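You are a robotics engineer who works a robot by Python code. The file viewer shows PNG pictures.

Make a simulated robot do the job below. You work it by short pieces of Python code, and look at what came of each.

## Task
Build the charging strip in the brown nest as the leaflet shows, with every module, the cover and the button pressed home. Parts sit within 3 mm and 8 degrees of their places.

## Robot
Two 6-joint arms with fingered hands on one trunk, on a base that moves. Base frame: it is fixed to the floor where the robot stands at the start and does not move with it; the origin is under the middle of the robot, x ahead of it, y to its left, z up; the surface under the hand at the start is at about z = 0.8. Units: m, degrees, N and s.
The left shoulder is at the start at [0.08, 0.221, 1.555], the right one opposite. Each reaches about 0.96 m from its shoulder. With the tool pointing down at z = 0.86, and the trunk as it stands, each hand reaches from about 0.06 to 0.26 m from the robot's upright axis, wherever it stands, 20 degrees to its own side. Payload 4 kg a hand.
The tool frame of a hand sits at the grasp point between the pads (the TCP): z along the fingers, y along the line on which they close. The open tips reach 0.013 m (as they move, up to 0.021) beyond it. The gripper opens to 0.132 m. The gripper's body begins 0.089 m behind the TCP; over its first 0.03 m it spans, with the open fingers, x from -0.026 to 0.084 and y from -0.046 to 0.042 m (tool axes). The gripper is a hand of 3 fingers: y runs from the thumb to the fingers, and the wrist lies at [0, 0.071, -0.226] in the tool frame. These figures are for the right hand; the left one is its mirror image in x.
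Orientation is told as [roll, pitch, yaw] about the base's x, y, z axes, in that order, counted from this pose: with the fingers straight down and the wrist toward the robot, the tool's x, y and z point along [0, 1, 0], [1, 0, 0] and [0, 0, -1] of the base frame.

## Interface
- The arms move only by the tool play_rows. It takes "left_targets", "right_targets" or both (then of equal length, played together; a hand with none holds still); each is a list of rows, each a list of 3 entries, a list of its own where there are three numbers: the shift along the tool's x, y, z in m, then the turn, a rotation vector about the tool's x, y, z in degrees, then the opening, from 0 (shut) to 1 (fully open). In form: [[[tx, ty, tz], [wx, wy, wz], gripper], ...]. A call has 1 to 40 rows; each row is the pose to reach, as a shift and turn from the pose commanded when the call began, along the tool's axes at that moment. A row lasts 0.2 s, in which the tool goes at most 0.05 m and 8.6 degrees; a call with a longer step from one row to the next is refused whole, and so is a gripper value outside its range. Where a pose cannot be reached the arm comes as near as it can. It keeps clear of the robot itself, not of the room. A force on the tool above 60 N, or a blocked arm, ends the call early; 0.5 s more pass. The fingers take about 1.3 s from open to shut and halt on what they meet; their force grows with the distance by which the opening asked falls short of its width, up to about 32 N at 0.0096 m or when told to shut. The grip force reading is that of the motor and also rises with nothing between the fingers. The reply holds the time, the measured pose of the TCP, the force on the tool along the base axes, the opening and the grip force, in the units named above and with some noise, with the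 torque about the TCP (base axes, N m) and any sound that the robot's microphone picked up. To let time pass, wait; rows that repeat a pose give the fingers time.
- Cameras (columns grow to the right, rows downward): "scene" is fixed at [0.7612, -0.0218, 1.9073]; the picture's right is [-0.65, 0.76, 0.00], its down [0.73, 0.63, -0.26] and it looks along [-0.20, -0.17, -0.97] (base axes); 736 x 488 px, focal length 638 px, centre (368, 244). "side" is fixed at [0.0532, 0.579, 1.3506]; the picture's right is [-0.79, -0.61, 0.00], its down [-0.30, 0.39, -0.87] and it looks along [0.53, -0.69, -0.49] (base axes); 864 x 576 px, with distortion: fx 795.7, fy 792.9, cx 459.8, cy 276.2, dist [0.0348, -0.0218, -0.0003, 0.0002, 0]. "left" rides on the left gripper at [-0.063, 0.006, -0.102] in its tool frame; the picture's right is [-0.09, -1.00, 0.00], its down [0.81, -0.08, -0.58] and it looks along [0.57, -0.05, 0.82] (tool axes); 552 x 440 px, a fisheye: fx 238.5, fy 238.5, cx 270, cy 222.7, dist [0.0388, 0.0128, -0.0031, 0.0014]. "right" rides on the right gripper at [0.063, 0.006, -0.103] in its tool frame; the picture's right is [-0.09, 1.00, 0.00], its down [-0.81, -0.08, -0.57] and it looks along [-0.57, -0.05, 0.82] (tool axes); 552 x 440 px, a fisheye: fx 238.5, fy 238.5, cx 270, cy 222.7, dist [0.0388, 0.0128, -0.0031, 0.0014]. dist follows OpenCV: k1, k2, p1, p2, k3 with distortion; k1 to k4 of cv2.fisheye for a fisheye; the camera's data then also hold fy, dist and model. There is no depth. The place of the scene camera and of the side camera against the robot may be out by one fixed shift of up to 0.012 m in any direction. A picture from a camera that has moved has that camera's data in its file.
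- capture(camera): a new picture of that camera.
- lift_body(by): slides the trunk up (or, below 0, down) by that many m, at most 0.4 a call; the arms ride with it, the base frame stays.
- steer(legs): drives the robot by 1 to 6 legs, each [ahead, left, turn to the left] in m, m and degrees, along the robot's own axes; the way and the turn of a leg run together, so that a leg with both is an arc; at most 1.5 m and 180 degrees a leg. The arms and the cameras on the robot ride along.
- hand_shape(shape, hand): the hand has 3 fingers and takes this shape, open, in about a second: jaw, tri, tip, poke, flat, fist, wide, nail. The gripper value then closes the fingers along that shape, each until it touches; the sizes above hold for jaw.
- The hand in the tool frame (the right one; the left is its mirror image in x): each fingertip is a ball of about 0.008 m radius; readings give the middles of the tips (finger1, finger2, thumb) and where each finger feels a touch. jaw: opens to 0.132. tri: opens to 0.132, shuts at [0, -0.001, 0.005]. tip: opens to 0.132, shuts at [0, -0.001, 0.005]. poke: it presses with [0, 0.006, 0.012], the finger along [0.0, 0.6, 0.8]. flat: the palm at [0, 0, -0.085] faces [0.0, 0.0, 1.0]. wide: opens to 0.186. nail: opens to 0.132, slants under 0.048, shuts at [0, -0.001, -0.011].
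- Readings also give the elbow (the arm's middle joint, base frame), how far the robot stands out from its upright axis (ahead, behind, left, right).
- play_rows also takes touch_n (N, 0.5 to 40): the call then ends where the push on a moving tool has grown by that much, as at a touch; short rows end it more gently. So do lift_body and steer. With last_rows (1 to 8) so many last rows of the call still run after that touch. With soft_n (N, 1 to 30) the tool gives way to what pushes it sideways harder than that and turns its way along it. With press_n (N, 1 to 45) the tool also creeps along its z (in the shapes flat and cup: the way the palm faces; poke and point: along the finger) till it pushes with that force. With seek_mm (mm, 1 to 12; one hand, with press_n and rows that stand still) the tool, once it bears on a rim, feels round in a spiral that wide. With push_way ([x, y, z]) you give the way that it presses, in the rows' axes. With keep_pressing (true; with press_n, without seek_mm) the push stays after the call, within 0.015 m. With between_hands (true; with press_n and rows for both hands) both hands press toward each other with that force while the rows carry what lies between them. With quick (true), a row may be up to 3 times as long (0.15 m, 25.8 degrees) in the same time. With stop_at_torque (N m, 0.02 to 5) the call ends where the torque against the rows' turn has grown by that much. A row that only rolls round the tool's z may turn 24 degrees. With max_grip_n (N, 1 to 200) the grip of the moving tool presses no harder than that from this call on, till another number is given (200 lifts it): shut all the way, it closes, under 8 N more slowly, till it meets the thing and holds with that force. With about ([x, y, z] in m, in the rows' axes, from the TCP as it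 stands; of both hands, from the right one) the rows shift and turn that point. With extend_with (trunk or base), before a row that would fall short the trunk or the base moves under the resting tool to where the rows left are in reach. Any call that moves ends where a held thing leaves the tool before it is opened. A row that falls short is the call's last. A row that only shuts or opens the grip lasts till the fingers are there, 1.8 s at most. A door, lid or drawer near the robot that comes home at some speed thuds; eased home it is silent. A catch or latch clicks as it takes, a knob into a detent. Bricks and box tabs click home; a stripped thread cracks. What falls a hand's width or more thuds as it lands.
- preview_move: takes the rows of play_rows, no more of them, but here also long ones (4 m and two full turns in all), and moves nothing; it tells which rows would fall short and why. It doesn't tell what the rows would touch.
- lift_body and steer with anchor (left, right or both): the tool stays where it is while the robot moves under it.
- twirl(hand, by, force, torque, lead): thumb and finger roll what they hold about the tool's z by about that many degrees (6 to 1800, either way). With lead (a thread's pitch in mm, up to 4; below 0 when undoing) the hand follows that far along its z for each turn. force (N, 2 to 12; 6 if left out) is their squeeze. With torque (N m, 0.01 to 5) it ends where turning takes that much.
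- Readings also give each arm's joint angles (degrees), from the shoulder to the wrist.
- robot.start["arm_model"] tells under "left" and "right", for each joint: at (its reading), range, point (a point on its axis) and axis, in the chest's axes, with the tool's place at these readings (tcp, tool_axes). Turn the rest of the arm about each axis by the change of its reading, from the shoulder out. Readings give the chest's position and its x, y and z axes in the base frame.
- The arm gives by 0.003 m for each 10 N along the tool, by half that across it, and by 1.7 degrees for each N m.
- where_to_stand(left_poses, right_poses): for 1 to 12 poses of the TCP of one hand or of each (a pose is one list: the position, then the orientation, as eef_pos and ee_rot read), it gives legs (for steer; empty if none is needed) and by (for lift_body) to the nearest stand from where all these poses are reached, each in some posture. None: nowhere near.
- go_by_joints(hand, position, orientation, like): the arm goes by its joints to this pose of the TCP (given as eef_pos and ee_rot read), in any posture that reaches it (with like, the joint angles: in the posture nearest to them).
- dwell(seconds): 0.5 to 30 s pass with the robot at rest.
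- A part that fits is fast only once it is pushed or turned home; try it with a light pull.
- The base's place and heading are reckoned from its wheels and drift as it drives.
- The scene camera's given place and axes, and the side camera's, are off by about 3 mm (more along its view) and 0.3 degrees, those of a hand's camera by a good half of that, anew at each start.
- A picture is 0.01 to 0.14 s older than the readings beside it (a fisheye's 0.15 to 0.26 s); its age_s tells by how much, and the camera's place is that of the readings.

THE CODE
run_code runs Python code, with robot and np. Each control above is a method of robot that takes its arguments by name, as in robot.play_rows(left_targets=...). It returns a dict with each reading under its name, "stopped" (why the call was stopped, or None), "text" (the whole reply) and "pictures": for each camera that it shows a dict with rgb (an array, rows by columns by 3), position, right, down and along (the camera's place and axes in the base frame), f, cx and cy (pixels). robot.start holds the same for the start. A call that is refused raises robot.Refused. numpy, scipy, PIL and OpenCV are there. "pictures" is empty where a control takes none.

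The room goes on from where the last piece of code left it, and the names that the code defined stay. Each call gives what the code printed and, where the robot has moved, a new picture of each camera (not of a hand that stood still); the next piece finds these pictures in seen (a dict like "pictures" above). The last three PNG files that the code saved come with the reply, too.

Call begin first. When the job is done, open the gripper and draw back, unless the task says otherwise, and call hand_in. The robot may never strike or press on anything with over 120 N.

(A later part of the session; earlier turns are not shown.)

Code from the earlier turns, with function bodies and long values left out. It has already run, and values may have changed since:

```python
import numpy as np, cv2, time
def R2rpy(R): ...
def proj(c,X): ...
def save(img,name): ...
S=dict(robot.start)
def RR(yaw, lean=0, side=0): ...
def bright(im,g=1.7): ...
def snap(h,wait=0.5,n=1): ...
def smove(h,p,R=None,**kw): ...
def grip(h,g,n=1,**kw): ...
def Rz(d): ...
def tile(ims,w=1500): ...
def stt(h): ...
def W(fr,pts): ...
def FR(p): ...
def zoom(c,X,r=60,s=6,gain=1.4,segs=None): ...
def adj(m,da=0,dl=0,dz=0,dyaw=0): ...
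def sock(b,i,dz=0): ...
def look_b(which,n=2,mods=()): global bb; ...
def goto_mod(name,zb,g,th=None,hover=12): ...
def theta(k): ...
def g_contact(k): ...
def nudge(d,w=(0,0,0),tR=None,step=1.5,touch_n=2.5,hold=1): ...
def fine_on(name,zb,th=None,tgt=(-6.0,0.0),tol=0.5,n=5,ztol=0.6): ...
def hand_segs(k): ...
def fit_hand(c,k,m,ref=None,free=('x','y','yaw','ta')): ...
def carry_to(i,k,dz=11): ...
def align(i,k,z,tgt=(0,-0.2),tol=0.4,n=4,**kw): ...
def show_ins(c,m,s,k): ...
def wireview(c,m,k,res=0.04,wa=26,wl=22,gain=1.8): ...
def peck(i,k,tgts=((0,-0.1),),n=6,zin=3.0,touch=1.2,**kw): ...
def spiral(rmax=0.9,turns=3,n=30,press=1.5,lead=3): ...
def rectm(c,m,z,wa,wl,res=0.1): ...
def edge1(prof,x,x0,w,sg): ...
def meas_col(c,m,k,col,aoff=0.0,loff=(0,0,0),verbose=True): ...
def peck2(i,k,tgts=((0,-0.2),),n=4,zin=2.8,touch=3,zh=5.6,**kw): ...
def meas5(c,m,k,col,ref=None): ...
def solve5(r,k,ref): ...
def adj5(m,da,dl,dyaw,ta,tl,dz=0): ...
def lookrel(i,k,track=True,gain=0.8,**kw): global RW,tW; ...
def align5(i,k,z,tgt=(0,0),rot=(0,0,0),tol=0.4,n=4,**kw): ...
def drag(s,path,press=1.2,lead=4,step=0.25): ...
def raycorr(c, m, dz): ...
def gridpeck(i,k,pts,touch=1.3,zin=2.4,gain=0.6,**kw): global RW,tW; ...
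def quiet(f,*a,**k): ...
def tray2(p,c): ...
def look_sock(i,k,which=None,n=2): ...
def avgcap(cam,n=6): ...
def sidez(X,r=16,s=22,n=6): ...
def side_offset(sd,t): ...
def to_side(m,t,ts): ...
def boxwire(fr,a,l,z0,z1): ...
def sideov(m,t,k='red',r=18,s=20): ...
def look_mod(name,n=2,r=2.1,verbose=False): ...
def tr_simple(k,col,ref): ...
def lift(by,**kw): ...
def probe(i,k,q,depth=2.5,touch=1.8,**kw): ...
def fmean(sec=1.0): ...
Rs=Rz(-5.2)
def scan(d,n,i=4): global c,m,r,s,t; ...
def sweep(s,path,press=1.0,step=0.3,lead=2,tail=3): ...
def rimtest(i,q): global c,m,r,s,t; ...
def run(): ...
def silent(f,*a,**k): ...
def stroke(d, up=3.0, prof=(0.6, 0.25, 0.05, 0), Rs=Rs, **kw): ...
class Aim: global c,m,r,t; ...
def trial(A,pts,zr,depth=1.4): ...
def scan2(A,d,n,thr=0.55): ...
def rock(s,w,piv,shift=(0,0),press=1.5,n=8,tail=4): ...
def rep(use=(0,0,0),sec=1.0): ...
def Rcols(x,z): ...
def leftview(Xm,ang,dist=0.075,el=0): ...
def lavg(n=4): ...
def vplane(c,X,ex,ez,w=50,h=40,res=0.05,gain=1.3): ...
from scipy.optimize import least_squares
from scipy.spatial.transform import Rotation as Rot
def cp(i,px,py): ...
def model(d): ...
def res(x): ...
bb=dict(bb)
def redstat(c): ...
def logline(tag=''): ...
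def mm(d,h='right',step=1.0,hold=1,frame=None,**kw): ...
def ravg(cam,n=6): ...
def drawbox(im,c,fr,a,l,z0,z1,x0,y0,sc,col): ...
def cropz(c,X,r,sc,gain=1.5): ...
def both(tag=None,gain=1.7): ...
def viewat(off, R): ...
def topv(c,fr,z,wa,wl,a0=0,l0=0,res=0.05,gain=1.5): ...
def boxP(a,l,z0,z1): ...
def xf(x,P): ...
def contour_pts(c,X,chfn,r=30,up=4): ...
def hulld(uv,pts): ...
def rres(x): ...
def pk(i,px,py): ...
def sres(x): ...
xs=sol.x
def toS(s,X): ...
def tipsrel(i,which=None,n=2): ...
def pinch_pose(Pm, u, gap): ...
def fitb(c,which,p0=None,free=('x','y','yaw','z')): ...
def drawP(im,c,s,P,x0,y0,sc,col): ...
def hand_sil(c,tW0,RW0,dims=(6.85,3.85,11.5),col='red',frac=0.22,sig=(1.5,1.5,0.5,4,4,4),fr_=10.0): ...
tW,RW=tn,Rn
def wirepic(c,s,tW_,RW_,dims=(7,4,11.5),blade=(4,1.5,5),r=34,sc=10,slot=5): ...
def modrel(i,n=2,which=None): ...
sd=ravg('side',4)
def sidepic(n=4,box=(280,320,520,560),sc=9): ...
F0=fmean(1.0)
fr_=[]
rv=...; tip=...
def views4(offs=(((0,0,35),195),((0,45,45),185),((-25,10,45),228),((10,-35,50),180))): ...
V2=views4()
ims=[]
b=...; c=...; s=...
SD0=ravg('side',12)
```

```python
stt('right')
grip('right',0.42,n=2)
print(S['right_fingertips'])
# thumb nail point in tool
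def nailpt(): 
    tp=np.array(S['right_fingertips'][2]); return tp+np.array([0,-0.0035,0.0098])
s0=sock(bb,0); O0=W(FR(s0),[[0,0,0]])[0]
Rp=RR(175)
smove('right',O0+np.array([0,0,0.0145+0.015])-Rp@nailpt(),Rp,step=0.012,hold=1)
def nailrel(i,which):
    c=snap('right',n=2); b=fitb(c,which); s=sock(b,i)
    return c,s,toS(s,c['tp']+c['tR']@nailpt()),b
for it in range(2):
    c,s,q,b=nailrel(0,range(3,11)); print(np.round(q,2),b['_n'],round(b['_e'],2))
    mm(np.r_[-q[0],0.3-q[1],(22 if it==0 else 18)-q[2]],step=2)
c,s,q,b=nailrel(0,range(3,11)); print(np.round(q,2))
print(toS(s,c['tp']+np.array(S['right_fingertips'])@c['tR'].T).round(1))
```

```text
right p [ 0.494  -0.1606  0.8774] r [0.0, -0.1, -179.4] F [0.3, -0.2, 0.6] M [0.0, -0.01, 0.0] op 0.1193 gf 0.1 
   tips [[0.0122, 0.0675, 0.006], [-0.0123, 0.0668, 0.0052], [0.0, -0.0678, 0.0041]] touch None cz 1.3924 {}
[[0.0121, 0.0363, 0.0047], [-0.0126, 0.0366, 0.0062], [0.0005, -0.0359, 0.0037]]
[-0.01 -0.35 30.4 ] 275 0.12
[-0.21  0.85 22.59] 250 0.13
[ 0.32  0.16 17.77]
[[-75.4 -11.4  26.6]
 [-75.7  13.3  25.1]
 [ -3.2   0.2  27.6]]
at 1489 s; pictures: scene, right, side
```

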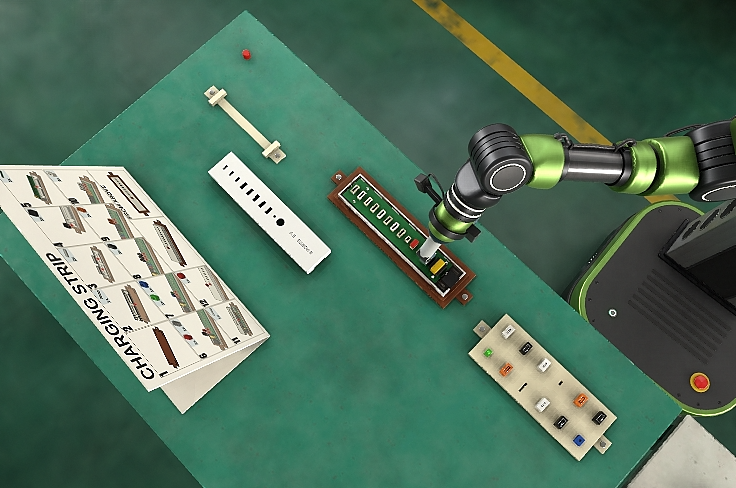

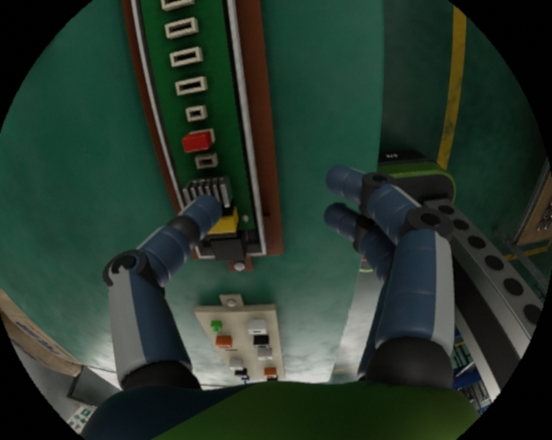

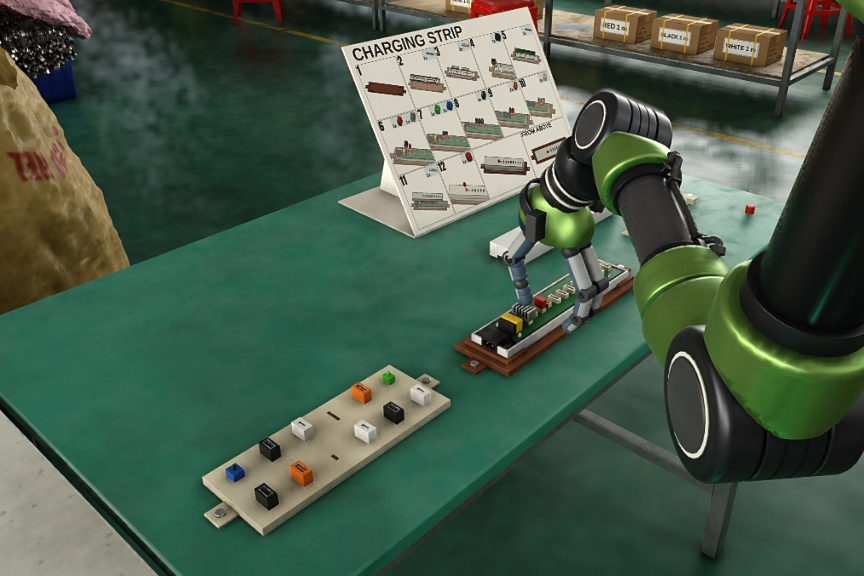

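```python
F0=fmean(1.0)
mm([0,0,-2.0])
SDs=[]
for it in range(14):
    F=Rs.T@(fmean(0.6)-F0)
    c,s,q,b=nailrel(0,range(3,11)); print(it,np.round(q,2),np.round(F,2),S['right_fingertips'][2])
    SDs.append(ravg('side',3)['rgb'][295:335,505:545].copy())
    if F[2]>9: break
    r_=mm([0,0,-0.8])
    if 'snap' in r_['text']: 
        F=Rs.T@(fmean(0.6)-F0); c,s,q,b=nailrel(0,range(3,11)); print('after',np.round(q,2),np.round(F,2)); SDs.append(ravg('side',3)['rgb'][295:335,505:545].copy()); break
mm([0,0,8],step=2); mm([0,0,20],step=5)
SD1=ravg('side',12)
save(tile([cv2.resize(bright(x_,1.4),None,fx=7,fy=7,interpolation=cv2.INTER_CUBIC) for x_ in SDs]),'a.png')
save(np.hstack([cv2.resize(bright(x_['rgb'][292:337,500:545],1.4),None,fx=16,fy=16,interpolation=cv2.INTER_CUBIC) for x_ in (SD0,SD1)]),'b.png')
```

```text
0 [ 0.21  0.03 15.46] [-0.26 -0.06 -0.13] [0.0005, -0.0359, 0.0037]
1 [ 1.27  1.25 14.66] [0.19 0.19 0.07] [0.0, -0.037, 0.0038]
2 [ 1.31  1.1  14.36] [-0.27  0.22  0.89] [0.0, -0.037, 0.0038]
>> heard: snap
3 [ 1.34 -0.09 13.95] [-0.48  0.52  2.52] [0.0009, -0.0368, 0.0044]
4 [ 1.06 -0.12 13.45] [-0.37  0.62  4.49] [0.0009, -0.0368, 0.0044]
5 [ 1.02 -0.12 13.45] [-0.86  0.29  4.35] [0.0009, -0.0368, 0.0044]
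6 [ 0.93 -0.11 13.01] [-1.01  0.68  5.67] [0.0009, -0.0368, 0.0044]
7 [ 1.28 -0.12 13.43] [-0.98  0.65  7.17] [0.0009, -0.0368, 0.0044]
8 [ 0.96 -0.08 13.32] [-0.63 -0.21  8.24] [0.0009, -0.0368, 0.0044]
9 [ 1.49  0.7  14.02] [-1.25  0.56 10.27] [0.0001, -0.0369, 0.0038]
at 1510 s; pictures: scene, right, side, a.png, b.png
```

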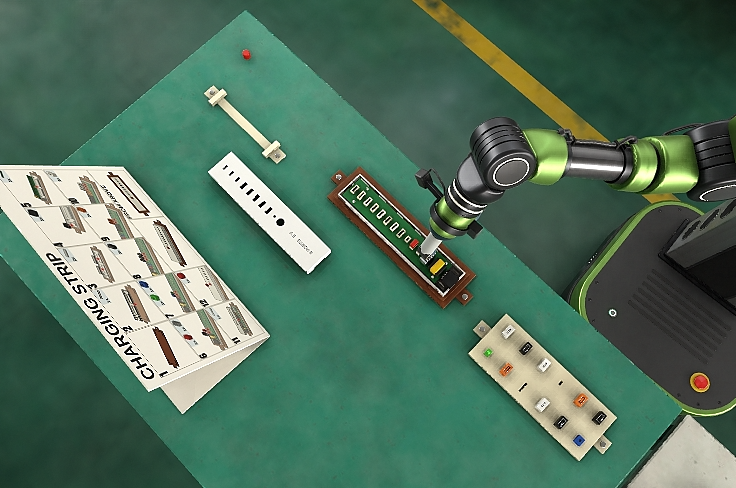

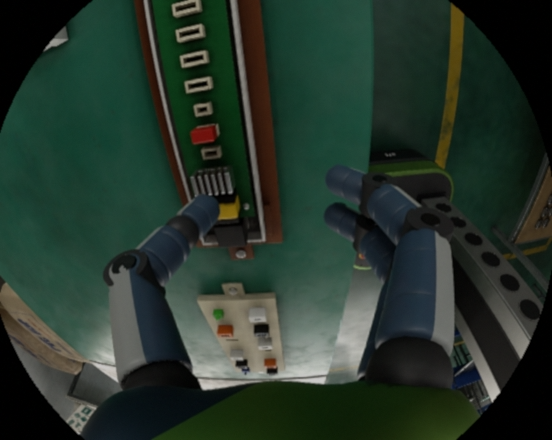

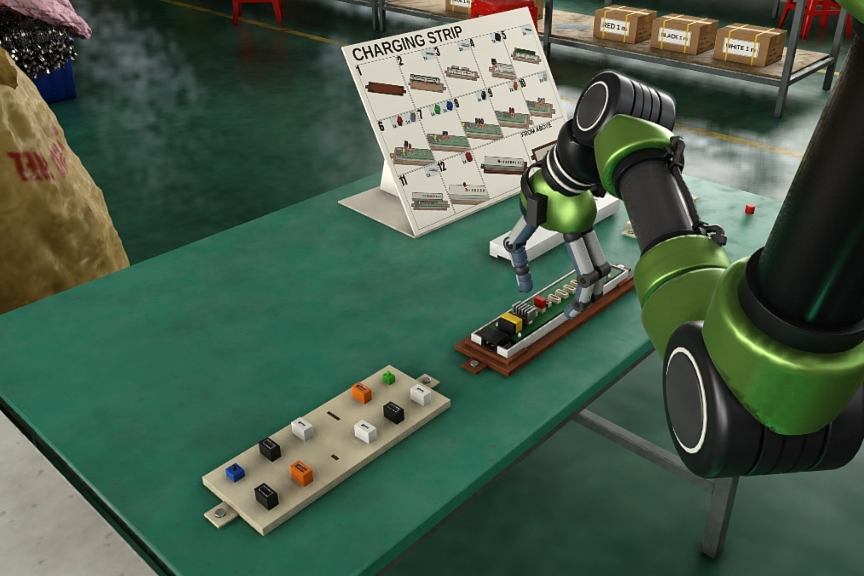

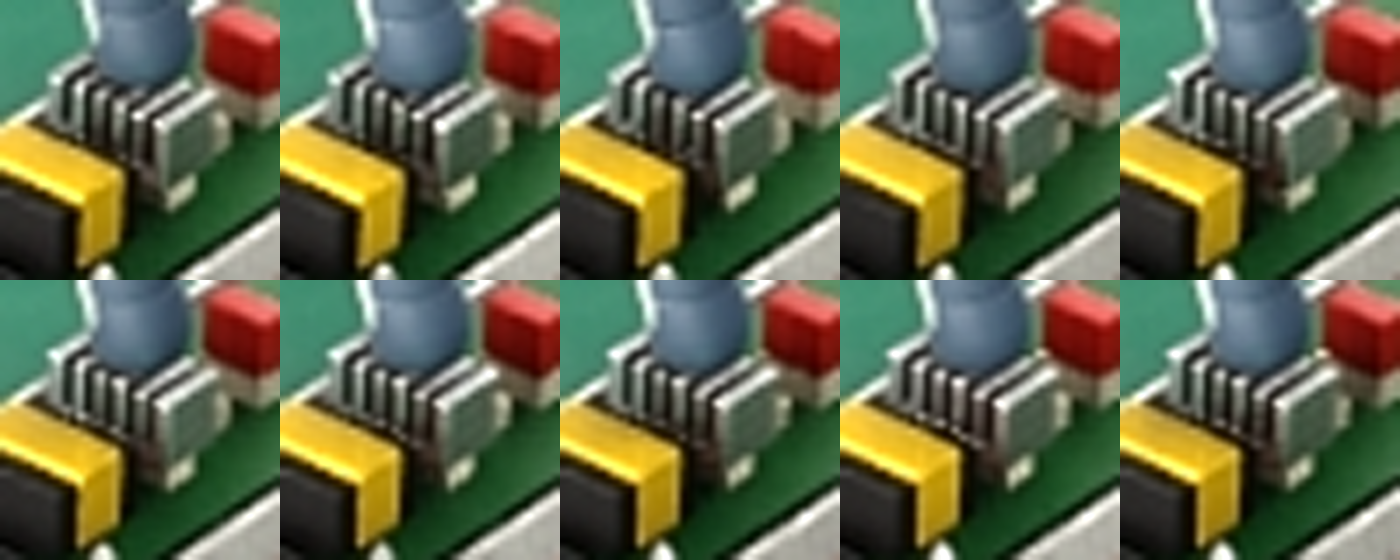

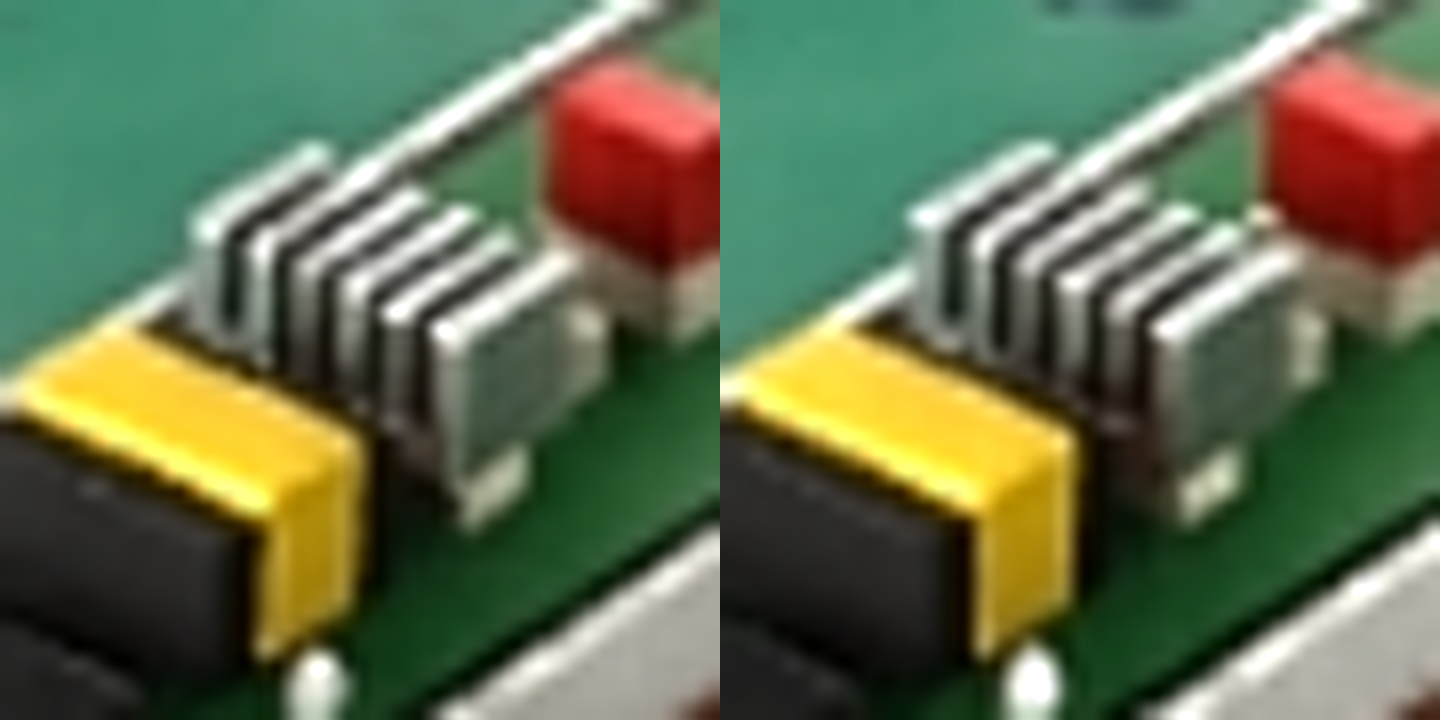

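```python
def pinch_pose(Pm,u,gap,dz=-1.9):
    ut=np.array([12,-gap,dz]); ut/=np.linalg.norm(ut); M=np.array([-6,0.0,4.4])
    u=np.array(u,float); u/=np.linalg.norm(u); uw=Rs@u
    R0=RR(180); v=R0@ut
    R0=Rz(np.degrees(np.arctan2(uw[1],uw[0])-np.arctan2(v[1],v[0])))@R0; v=R0@ut
    ax=np.cross(v,uw); R=Rot.from_rotvec(ax/np.linalg.norm(ax)*np.arcsin(np.linalg.norm(ax))).as_matrix()@R0
    return np.array(Pm)-Rs.T@R@M,R
# where the red stands in socket 2
redch=lambda s_:s_[...,0]-1.0*s_[...,1]
CP2=[contour_pts(c,W(FR(sock(b,2)),[[0,0,6]])[0],lambda s_:s_[...,0]-1.15*s_[...,1],r=24) for c,b in V2]
def rres(x):
    P=xf(np.r_[x[:2],0,0,0,x[2]],boxP(x[3],x[4],0,x[5]))
    return np.concatenate([hulld(proj(c,W(FR(sock(b,2)),P)),k) for (c,b),k in zip(V2,CP2)])
sol=least_squares(rres,[0,0,0,7,4,11.5],loss='soft_l1',f_scale=0.4); x2=sol.x; print('red in s2',np.round(x2,2),np.std(sol.fun))
gap=np.sqrt(28.5**2-12**2-1.9**2)
pt,Rg=pinch_pose([x2[0],x2[1],8.7],[1,0,0],gap); print(pt,R2rpy(Rg))
O2=W(FR(sock(bb,2)),[[0,0,0]])[0]
grip('right',0.16,n=2)
smove('right',O2+Rs@(pt+[0,0,18])/1000,Rg,step=0.01,hold=1)
for dz in (18,8,0,0):
    c,s,T,pc,b=tipsrel(2); e=pt+[0,0,dz]-pc; print(np.round(e,2),b['_n'],round(b['_e'],2))
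    mm(np.r_[e[:2]*0.7,e[2]],step=2,touch_n=2.5)
c,s,T,pc,b=tipsrel(2,n=4); print(np.round(pt-pc,2)); print(np.round(T,1))
Cpre=(c,s)
im,x0,y0=cropz(c,W(FR(s),[[0,0,5]])[0],36,10,1.9); im0=im.copy()
drawP(im,c,s,xf(np.r_[x2[:2],0,0,0,x2[2]],boxP(7,4,0,x2[5])),x0,y0,10,(0,255,0)); drawP(im,c,s,boxP(7.25,3.75,-5.65,0),x0,y0,10,(0,255,255))
save(np.hstack([im0,im]),'a.png')
```

```text
red in s2 [-0.47  0.09  0.53  6.64  3.94 11.65] 0.5628988439036773
[ 2.3544 -5.3462 12.9214] [  -1.6151   -3.4651 -160.1908]
[ 0.59 -0.9  -0.32] 400 0.16
[ 0.37 -0.31 -9.71] 406 0.15
[ 0.15  0.09 -8.46] 377 0.2
[ 0.33 -0.27 -0.13] 349 0.22
[ 0.29 -0.26 -0.17]
[[-10.2 -24.4   8.4]
 [-20.4  -2.5   8.7]
 [ 19.9   3.    7.2]]
at 1521 s; pictures: scene, right, side, a.png
```

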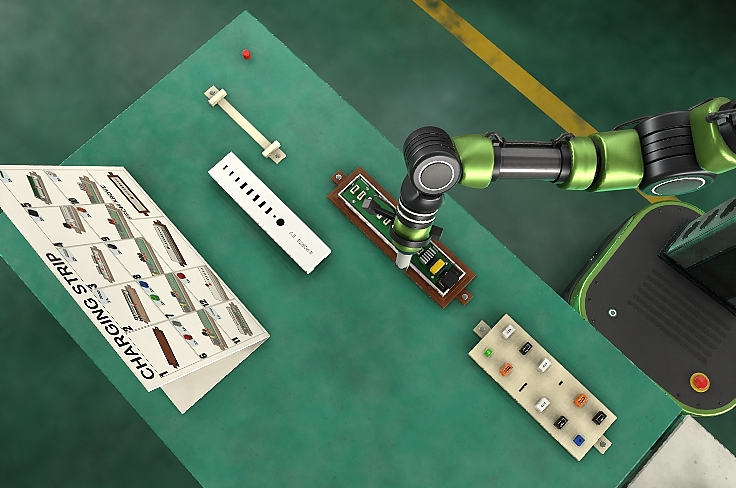

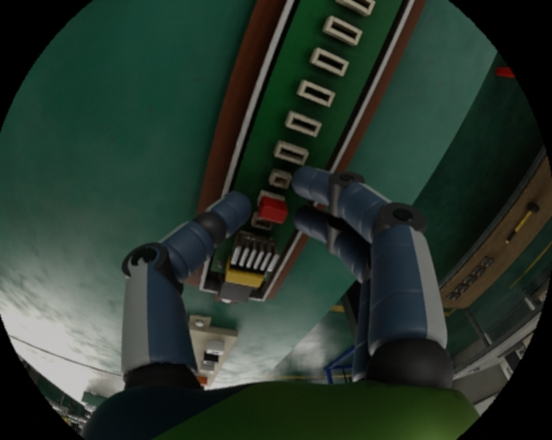

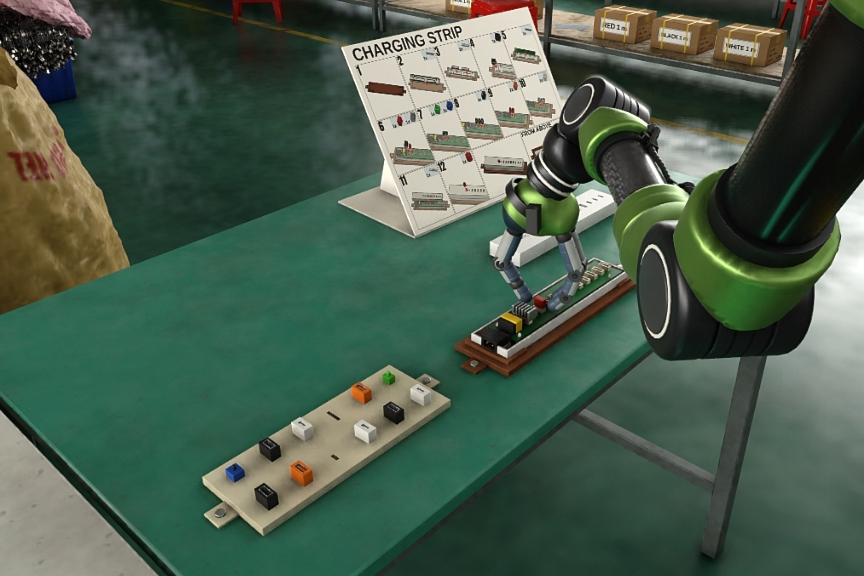

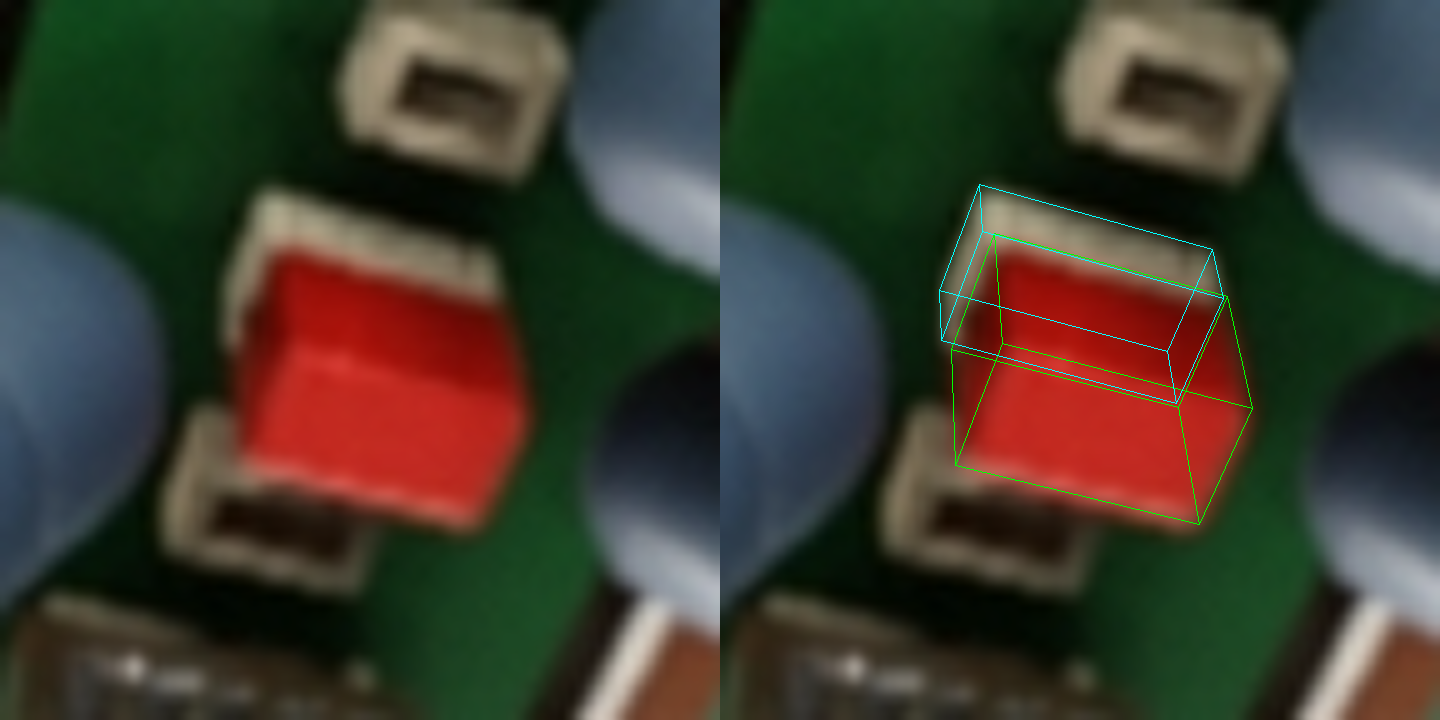

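```python
pics=[]
def pic(i,xm,n=3,r=30,sc=8):
    c,s,T,pc,b=tipsrel(i,n=n)
    im,x0,y0=cropz(c,c['tp']+c['tR']@np.array([-0.006,0,0.009]),r,sc,2.0)
    if xm is not None: drawP(im,c,s,xf(xm,boxP(7,4,0,11.6)),x0,y0,sc,(0,255,0))
    return im,c,s,T,pc
xm=np.r_[x2[:2],0,0,0,x2[2]]
for g in (0.11,0.06,0.06):
    grip('right',g,n=5,max_grip_n=2.5)
    im,c,s,T,pc=pic(2,xm); pics.append(im)
    print(g,np.round(T[1:],1).tolist(),S['right_grasp_force'],np.round(pc,2))
save(np.hstack(pics),'a.png')
```

```text
0.11 [[-17.7, -1.1, 9.4], [15.7, 2.0, 8.1]] 0.0 [ 2.07 -5.1  13.12]
0.06 [[-15.1, 0.4, 9.2], [14.1, 0.5, 8.3]] 2.5 [ 2.13 -4.98 13.18]
0.06 [[-15.1, -0.1, 8.8], [14.1, 0.0, 7.9]] 2.0 [ 2.16 -5.47 12.83]
at 1527 s; pictures: scene, right, side, a.png
```

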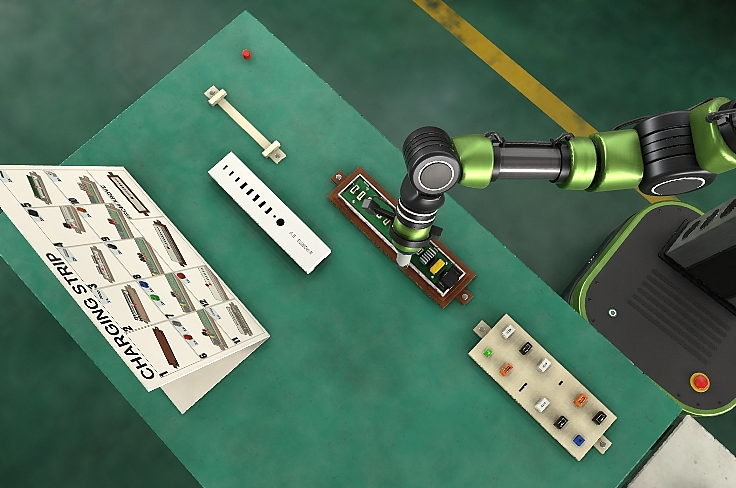

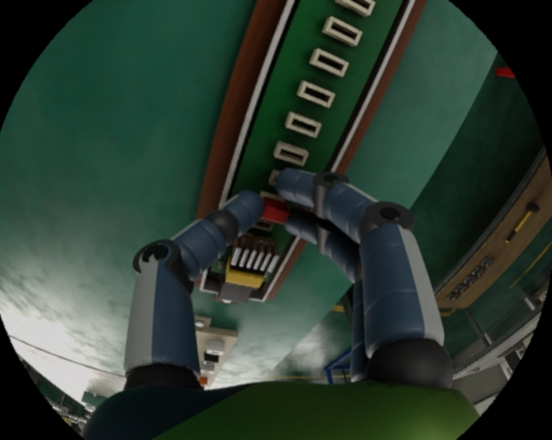

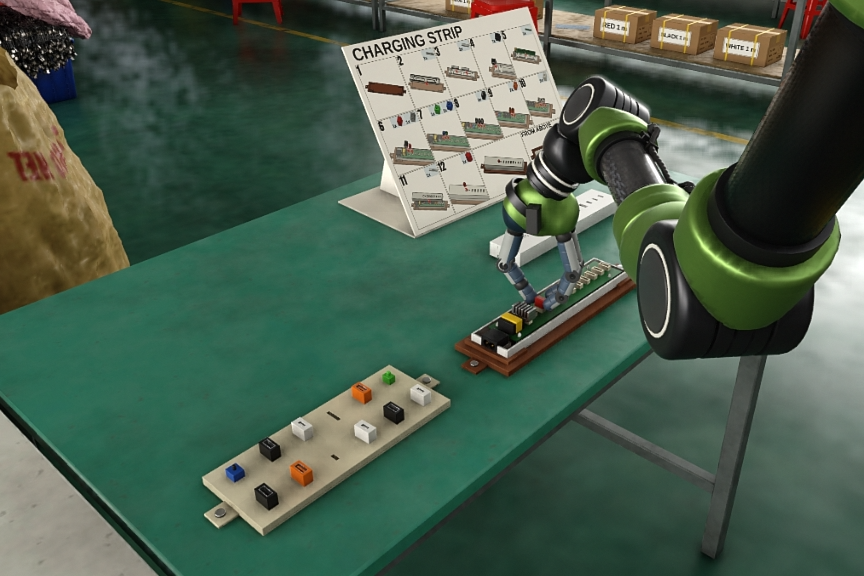

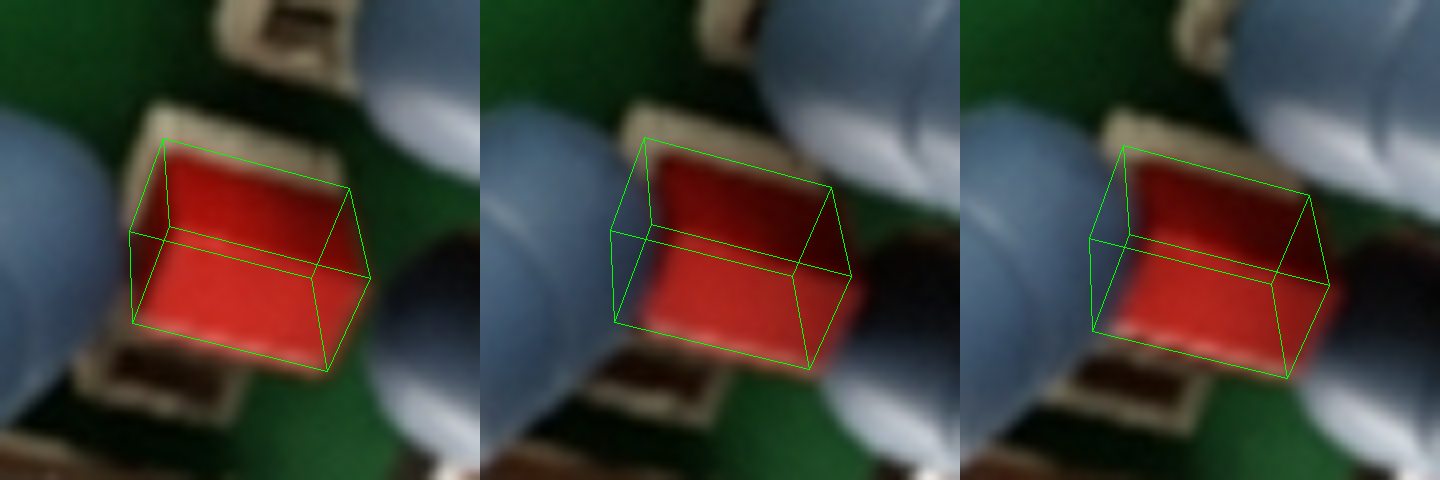

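```python
from scipy.ndimage import map_coordinates, gaussian_filter1d
MDIM={'red':(7,4,11.6)}
CHR={'red':(np.array([1,-1,0.]),np.array([1,0.3,0.3]))}
def medges(k):
    A,L,H=MDIM[k]; c1,c2=CHR[k]
    E=[]
    for a0,a1 in ((-A+2.5,0),(0,A-2)):
        E+=[('bot',(a0,-L,0),(a1,-L,0),c1),('near',(a0-(1 if a0<0 else 0),-L,H),(a1,-L,H),c2),('far',(a0-(1 if a0<0 else 0),L,H),(a1,L,H),c1)]
    E+=[('endR',(-A,-L+1.2,H),(-A,L-1.2,H),c1),('vlo',(-A,-L,1.5),(-A,-L,H/2),c1),('vhi',(-A,-L,H/2),(-A,-L,H-1.5),c1)]
    return E
def Pw(c,t,R_,P): return c['tp']+(np.array(P,float)@R_.T/1000+t)@c['tR'].T
def edge_off(c,t,R_,k,w=2.6):
    out=[]; cen=proj(c,Pw(c,t,R_,[[0,0,MDIM[k][2]*0.5]]))[0]; top=proj(c,Pw(c,t,R_,[[0,0,MDIM[k][2]]]))[0]
    for nm,p0_,p1_,ch in medges(k):
        P=np.linspace(p0_,p1_,9); uv=proj(c,Pw(c,t,R_,P)); d=uv[-1]-uv[0]; n=np.array([d[1],-d[0]]); n/=np.linalg.norm(n)
        ins=top if nm in('near','far','endR') else cen
        if (ins-uv[4])@n<0: n=-n
        ss=np.arange(-w-2,w+2.01,0.1); Q=uv[:,None,:]+ss[None,:,None]*n
        u0=int(uv[4,0])-20; v0=int(uv[4,1])-20; sub=c['rgb'][v0:v0+41,u0:u0+41].astype(float)@ch
        pr=map_coordinates(sub,[Q[...,1]-v0,Q[...,0]-u0],order=3,mode='nearest').mean(0)
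        g=gaussian_filter1d(pr,5,order=1)*10; g[np.abs(ss)>w]=-1e9; j=g.argmax()
        g2=gaussian_filter1d(pr,5,order=1)*10; wt=np.clip(g2-0.5*g2[j],0,None)*(np.abs(ss-ss[j])<1.8)
        out.append((uv[4]+n*(wt@ss/(wt.sum()+1e-9)),n,g2[j],P[4]))
    return out
def mpose(t,R_,x):
    Rn=R_@Rot.from_rotvec(np.radians(x[3:])).as_matrix(); piv=np.array([0,0,0.0085])
    return t+R_@(piv+x[:3]/1000)-Rn@piv,Rn
def ebias(c,t,R_,k):
    return np.array([(q-proj(c,Pw(c,t,R_,[P]))[0])@n for q,n,g,P in edge_off(c,t,R_,k)])
def etrack(c,t,R_,k,bias,t0=None,R0=None,sig=(2,1,0.25,3,3,2),verbose=False):
    t0=t if t0 is None else t0; R0=R_ if R0 is None else R0
    x=np.zeros(6); tc,Rc=t,R_
    for it in range(2):
        M=edge_off(c,tc,Rc,k); wts=np.array([min(1,m_[2]/8) for m_ in M]).clip(0.01)
        def f(x):
            tn,Rn=mpose(t0,R0,x)
            return np.r_[wts*np.array([(q-proj(c,Pw(c,tn,Rn,[P]))[0])@n-b_ for (q,n,g,P),b_ in zip(M,bias)])/0.2,x/np.array(sig)]
        sol=least_squares(f,x,loss='soft_l1'); x=sol.x; tc,Rc=mpose(t0,R0,x)
    if verbose: print('    res',np.round(sol.fun[:9]*0.2,2),'g',[int(m_[2]) for m_ in M])
    return tc,Rc,x
c0,s0_=Cpre
def inhand(c,s,xm):
    Rw=Rz(s['yaw'])@Rot.from_euler('xyz',xm[3:],degrees=True).as_matrix(); X=W(FR(s),[xm[:3]])[0]
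    return c['tR'].T@(X-c['tp']),c['tR'].T@Rw
t_ref,R_ref=inhand(c0,s0_,xm); BIAS=ebias(c0,t_ref,R_ref,'red'); print('bias',np.round(BIAS,2),t_ref)
tW,RW=t_ref.copy(),R_ref.copy()
def mlook(i,k='red',n=2,verbose=True,which=None):
    global tW,RW
    c=snap('right',n=n); b=fitb(c,range(i+1,min(12,i+9)) if which is None else which); s=sock(b,i)
    tW,RW,x=etrack(c,tW,RW,k,BIAS,t_ref,R_ref)
    p,R=c['tp'],c['tR']; tip=toS(s,p+R@(tW+RW@np.array([0,0,-0.005]))); rv=Rot.from_matrix(Rz(s['yaw']).T@R@RW).as_rotvec(degrees=True)
    if verbose: print('tip',np.round(tip,2),'rot',np.round(rv,1),'inhand',np.round(x,2),'gf',S['right_grasp_force'],'fit',b['_n'],round(b['_e'],2))
    return c,s,tip,rv
pics=[]
for d in (0,0,2,2.5,3,0):
    if d: mm([0,0,d])
    c,s,tip,rv=mlook(2); etrack(c,tW,RW,'red',BIAS,t_ref,R_ref,verbose=True); pics.append(wirepic(c,s,tW,RW,r=30,sc=8))
save(tile(pics),'a.png')
```

```text
bias [ 1.32 -0.26 -0.52  1.23 -0.39 -0.3  -0.15  0.51  0.47] [-0.0054 -0.0007  0.0132]
tip [-1.4   0.01 -5.32] rot [0.2 0.6 0. ] inhand [-0.92  0.25 -0.04  0.24  0.6  -0.47] gf 2.6 fit 322 0.26
    res [-0.07  0.5   0.12  0.23 -0.06  0.12  0.03  0.01 -0.05] g [5, 16, 18, 7, 16, 16, 14, 9, 7]
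tip [-1.47  0.05 -5.36] rot [0.4 0.6 0. ] inhand [-0.98  0.25 -0.05  0.39  0.63 -0.44] gf 2.6 fit 324 0.26
    res [-0.01  0.54  0.17  0.18 -0.03  0.13  0.07  0.03 -0.14] g [5, 16, 17, 7, 17, 16, 13, 9, 7]
tip [-1.34 -0.19 -2.99] rot [ 0.7  0.2 -0.3] inhand [-0.69  0.07 -0.07  0.73  0.32 -0.76] gf 2.9 fit 321 0.22
    res [-0.01  0.43  0.18  0.17 -0.02  0.27 -0.01  0.03 -0.02] g [7, 17, 18, 9, 14, 15, 14, 9, 8]
tip [-1.11 -0.4  -0.74] rot [-1.2  0.3 -0.4] inhand [-0.84  0.09 -0.06 -1.2   0.24 -0.86] gf 2.6 fit 336 0.21
    res [-0.02  0.45  0.19  0.13 -0.01  0.28 -0.04  0.03  0.01] g [7, 19, 19, 9, 16, 15, 14, 10, 8]
tip [-0.48 -0.36  2.6 ] rot [-2.  -0.3 -2.2] inhand [-0.78 -0.01 -0.04 -1.98 -0.34 -2.63] gf 3.1 fit 343 0.19
    res [ 0.    0.36  0.18  0.02 -0.05  0.12 -0.15  0.07  0.07] g [7, 18, 20, 10, 15, 16, 15, 11, 9]
tip [-0.71 -0.42  2.49] rot [-2.1  0.4 -1.6] inhand [-0.79 -0.01 -0.04 -2.11  0.38 -2.09] gf 2.8 fit 346 0.21
    res [ 0.03  0.32  0.18  0.   -0.06  0.07 -0.08  0.04  0.04] g [6, 18, 19, 9, 15, 16, 14, 10, 8]
at 1533 s; pictures: scene, right, side, a.png
```

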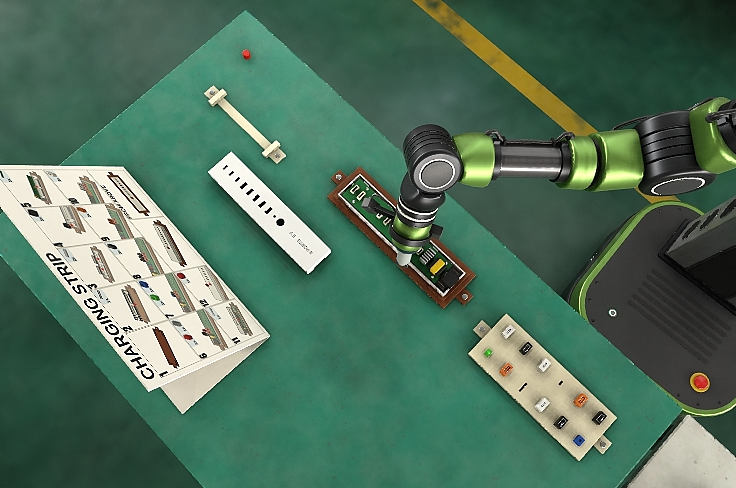

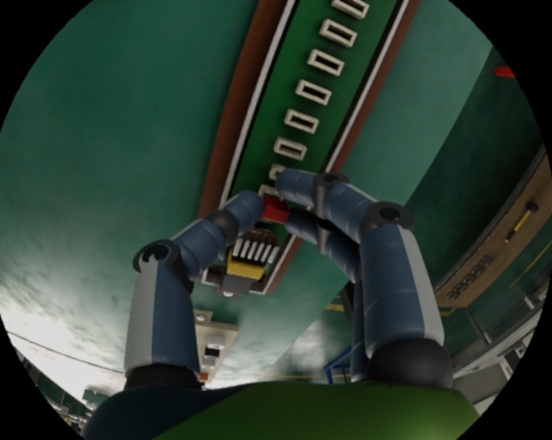

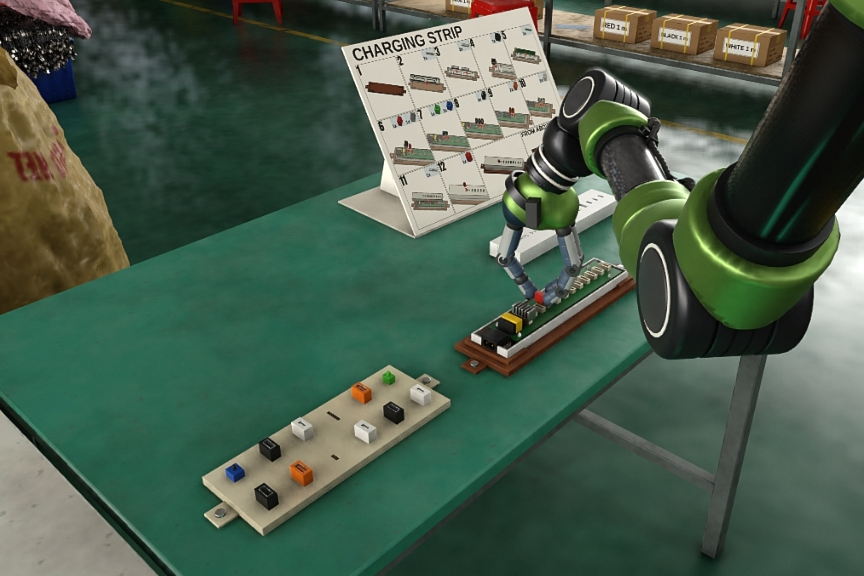

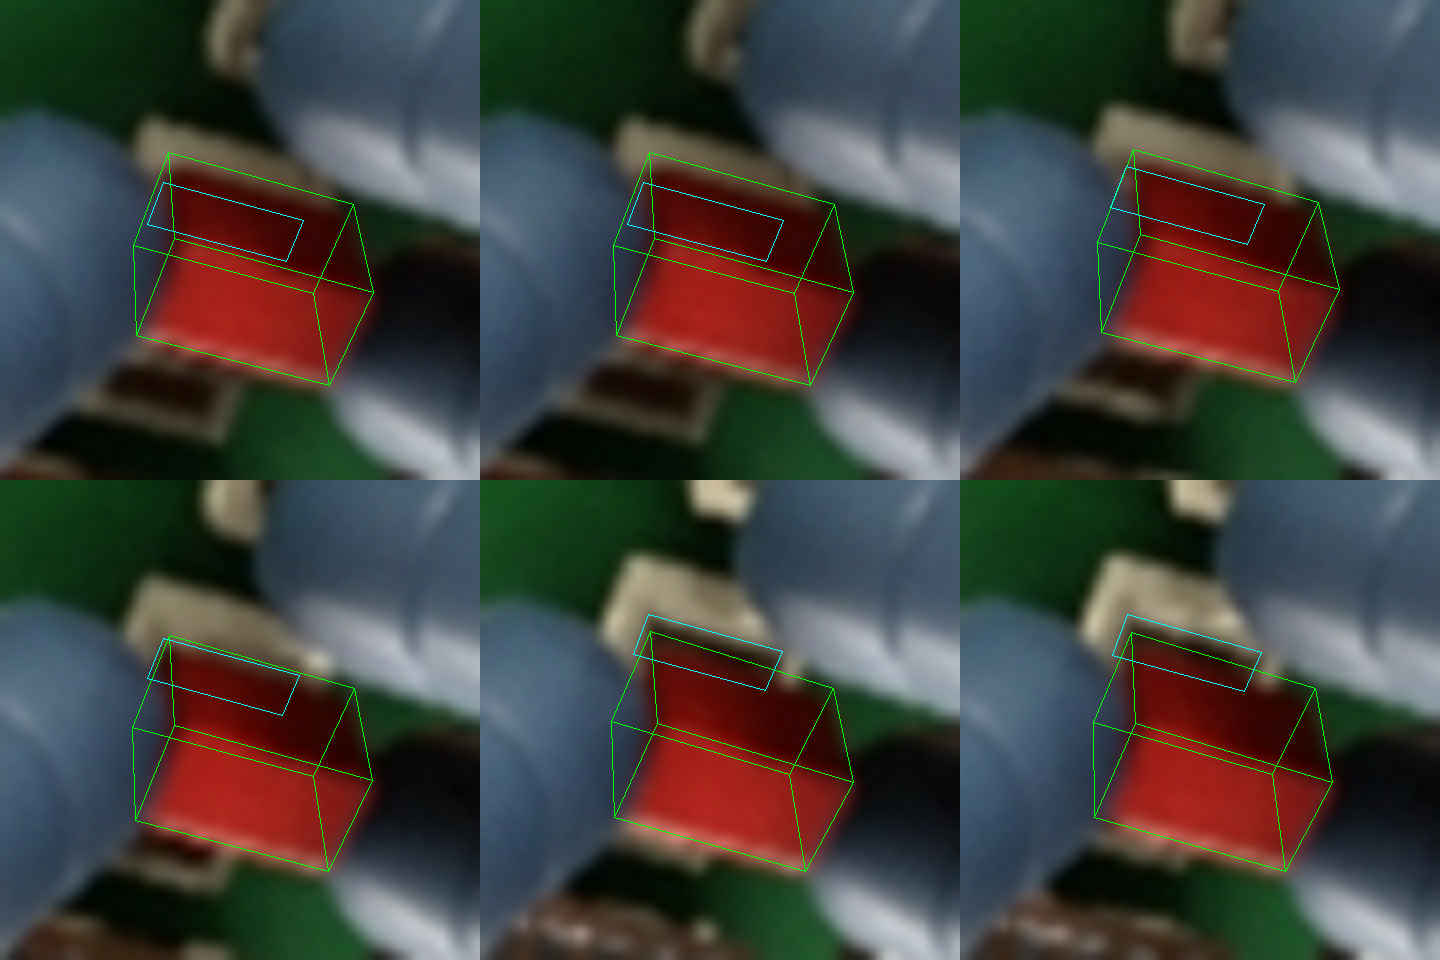

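```python
t_ref,R_ref=mpose(t_ref,R_ref,np.array([-0.8,0.06,-0.05,0,0.25,-0.9])); tW,RW=t_ref.copy(),R_ref.copy()
BIAS=ebias(c,t_ref,R_ref,'red'); print(np.round(BIAS,2))
mm([0.3,15.2,0.8],step=2.5)
def frozen(i,k='red',n=2,verbose=True,which=None):
    c=snap('right',n=n); b=fitb(c,range(i+1,min(12,i+9)) if which is None else which); s=sock(b,i)
    _,_,x=etrack(c,tW,RW,k,BIAS,tW,RW)
    p,R=c['tp'],c['tR']; tip=toS(s,p+R@(tW+RW@np.array([0,0,-0.005]))); rv=Rot.from_matrix(Rz(s['yaw']).T@R@RW).as_rotvec(degrees=True)
    if verbose: print('tip',np.round(tip,2),'rot',np.round(rv,1),'drift',np.round(x,2),'gf',S['right_grasp_force'],'fit',b['_n'],round(b['_e'],2))
    return c,s,tip,rv,x
for zt in (2.5,1.6):
    c,s,tip,rv,x=frozen(1); mm(np.r_[(np.array([-0.1,0])-tip[:2])*0.7,zt-tip[2]])
F0=fmean(0.8); pics=[]
for it in range(5):
    c,s,tip,rv,x=frozen(1); F=Rs.T@(fmean(0.6)-F0); print('    F',np.round(F,2))
    pics.append(wirepic(c,s,tW,RW,r=30,sc=8,slot=4))
    if F[2]>1.1 or tip[2]<-2.5: break
    mm(np.r_[(np.array([-0.1,0])-tip[:2])*0.3,-1.1])
save(tile(pics),'a.png')
```

```text
[ 0.98  0.39 -0.37  0.68 -0.33 -0.1  -0.23  0.35  0.42]
tip [-0.81  0.04  3.25] rot [ 0.1  0.3 -0.4] drift [-0.04  0.01 -0.    0.04 -2.03 -0.24] gf 2.6 fit 339 0.15
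tip [0.19 0.15 2.74] rot [ 0.1  0.2 -0.4] drift [-0.   -0.02 -0.02 -0.21 -1.34 -0.25] gf 2.7 fit 337 0.19
tip [-0.12 -0.33  1.52] rot [ 0.1  0.3 -0.4] drift [ 0.    0.04 -0.02  1.48 -0.09  0.59] gf 2.3 fit 336 0.19
    F [ 0.06 -0.2  -0.17]
tip [0.19 0.04 0.68] rot [ 0.   0.3 -0.4] drift [-0.23  0.2   0.01 -0.25  1.28  0.44] gf 2.6 fit 328 0.18
    F [-0.51  0.28  0.72]
tip [-0.11 -0.25 -0.73] rot [-0.   0.3 -0.4] drift [-1.04  0.37  0.03  2.95 -2.95 -0.29] gf 2.6 fit 326 0.19
    F [-0.18 -0.04  1.42]
at 1543 s; pictures: scene, right, side, a.png
```

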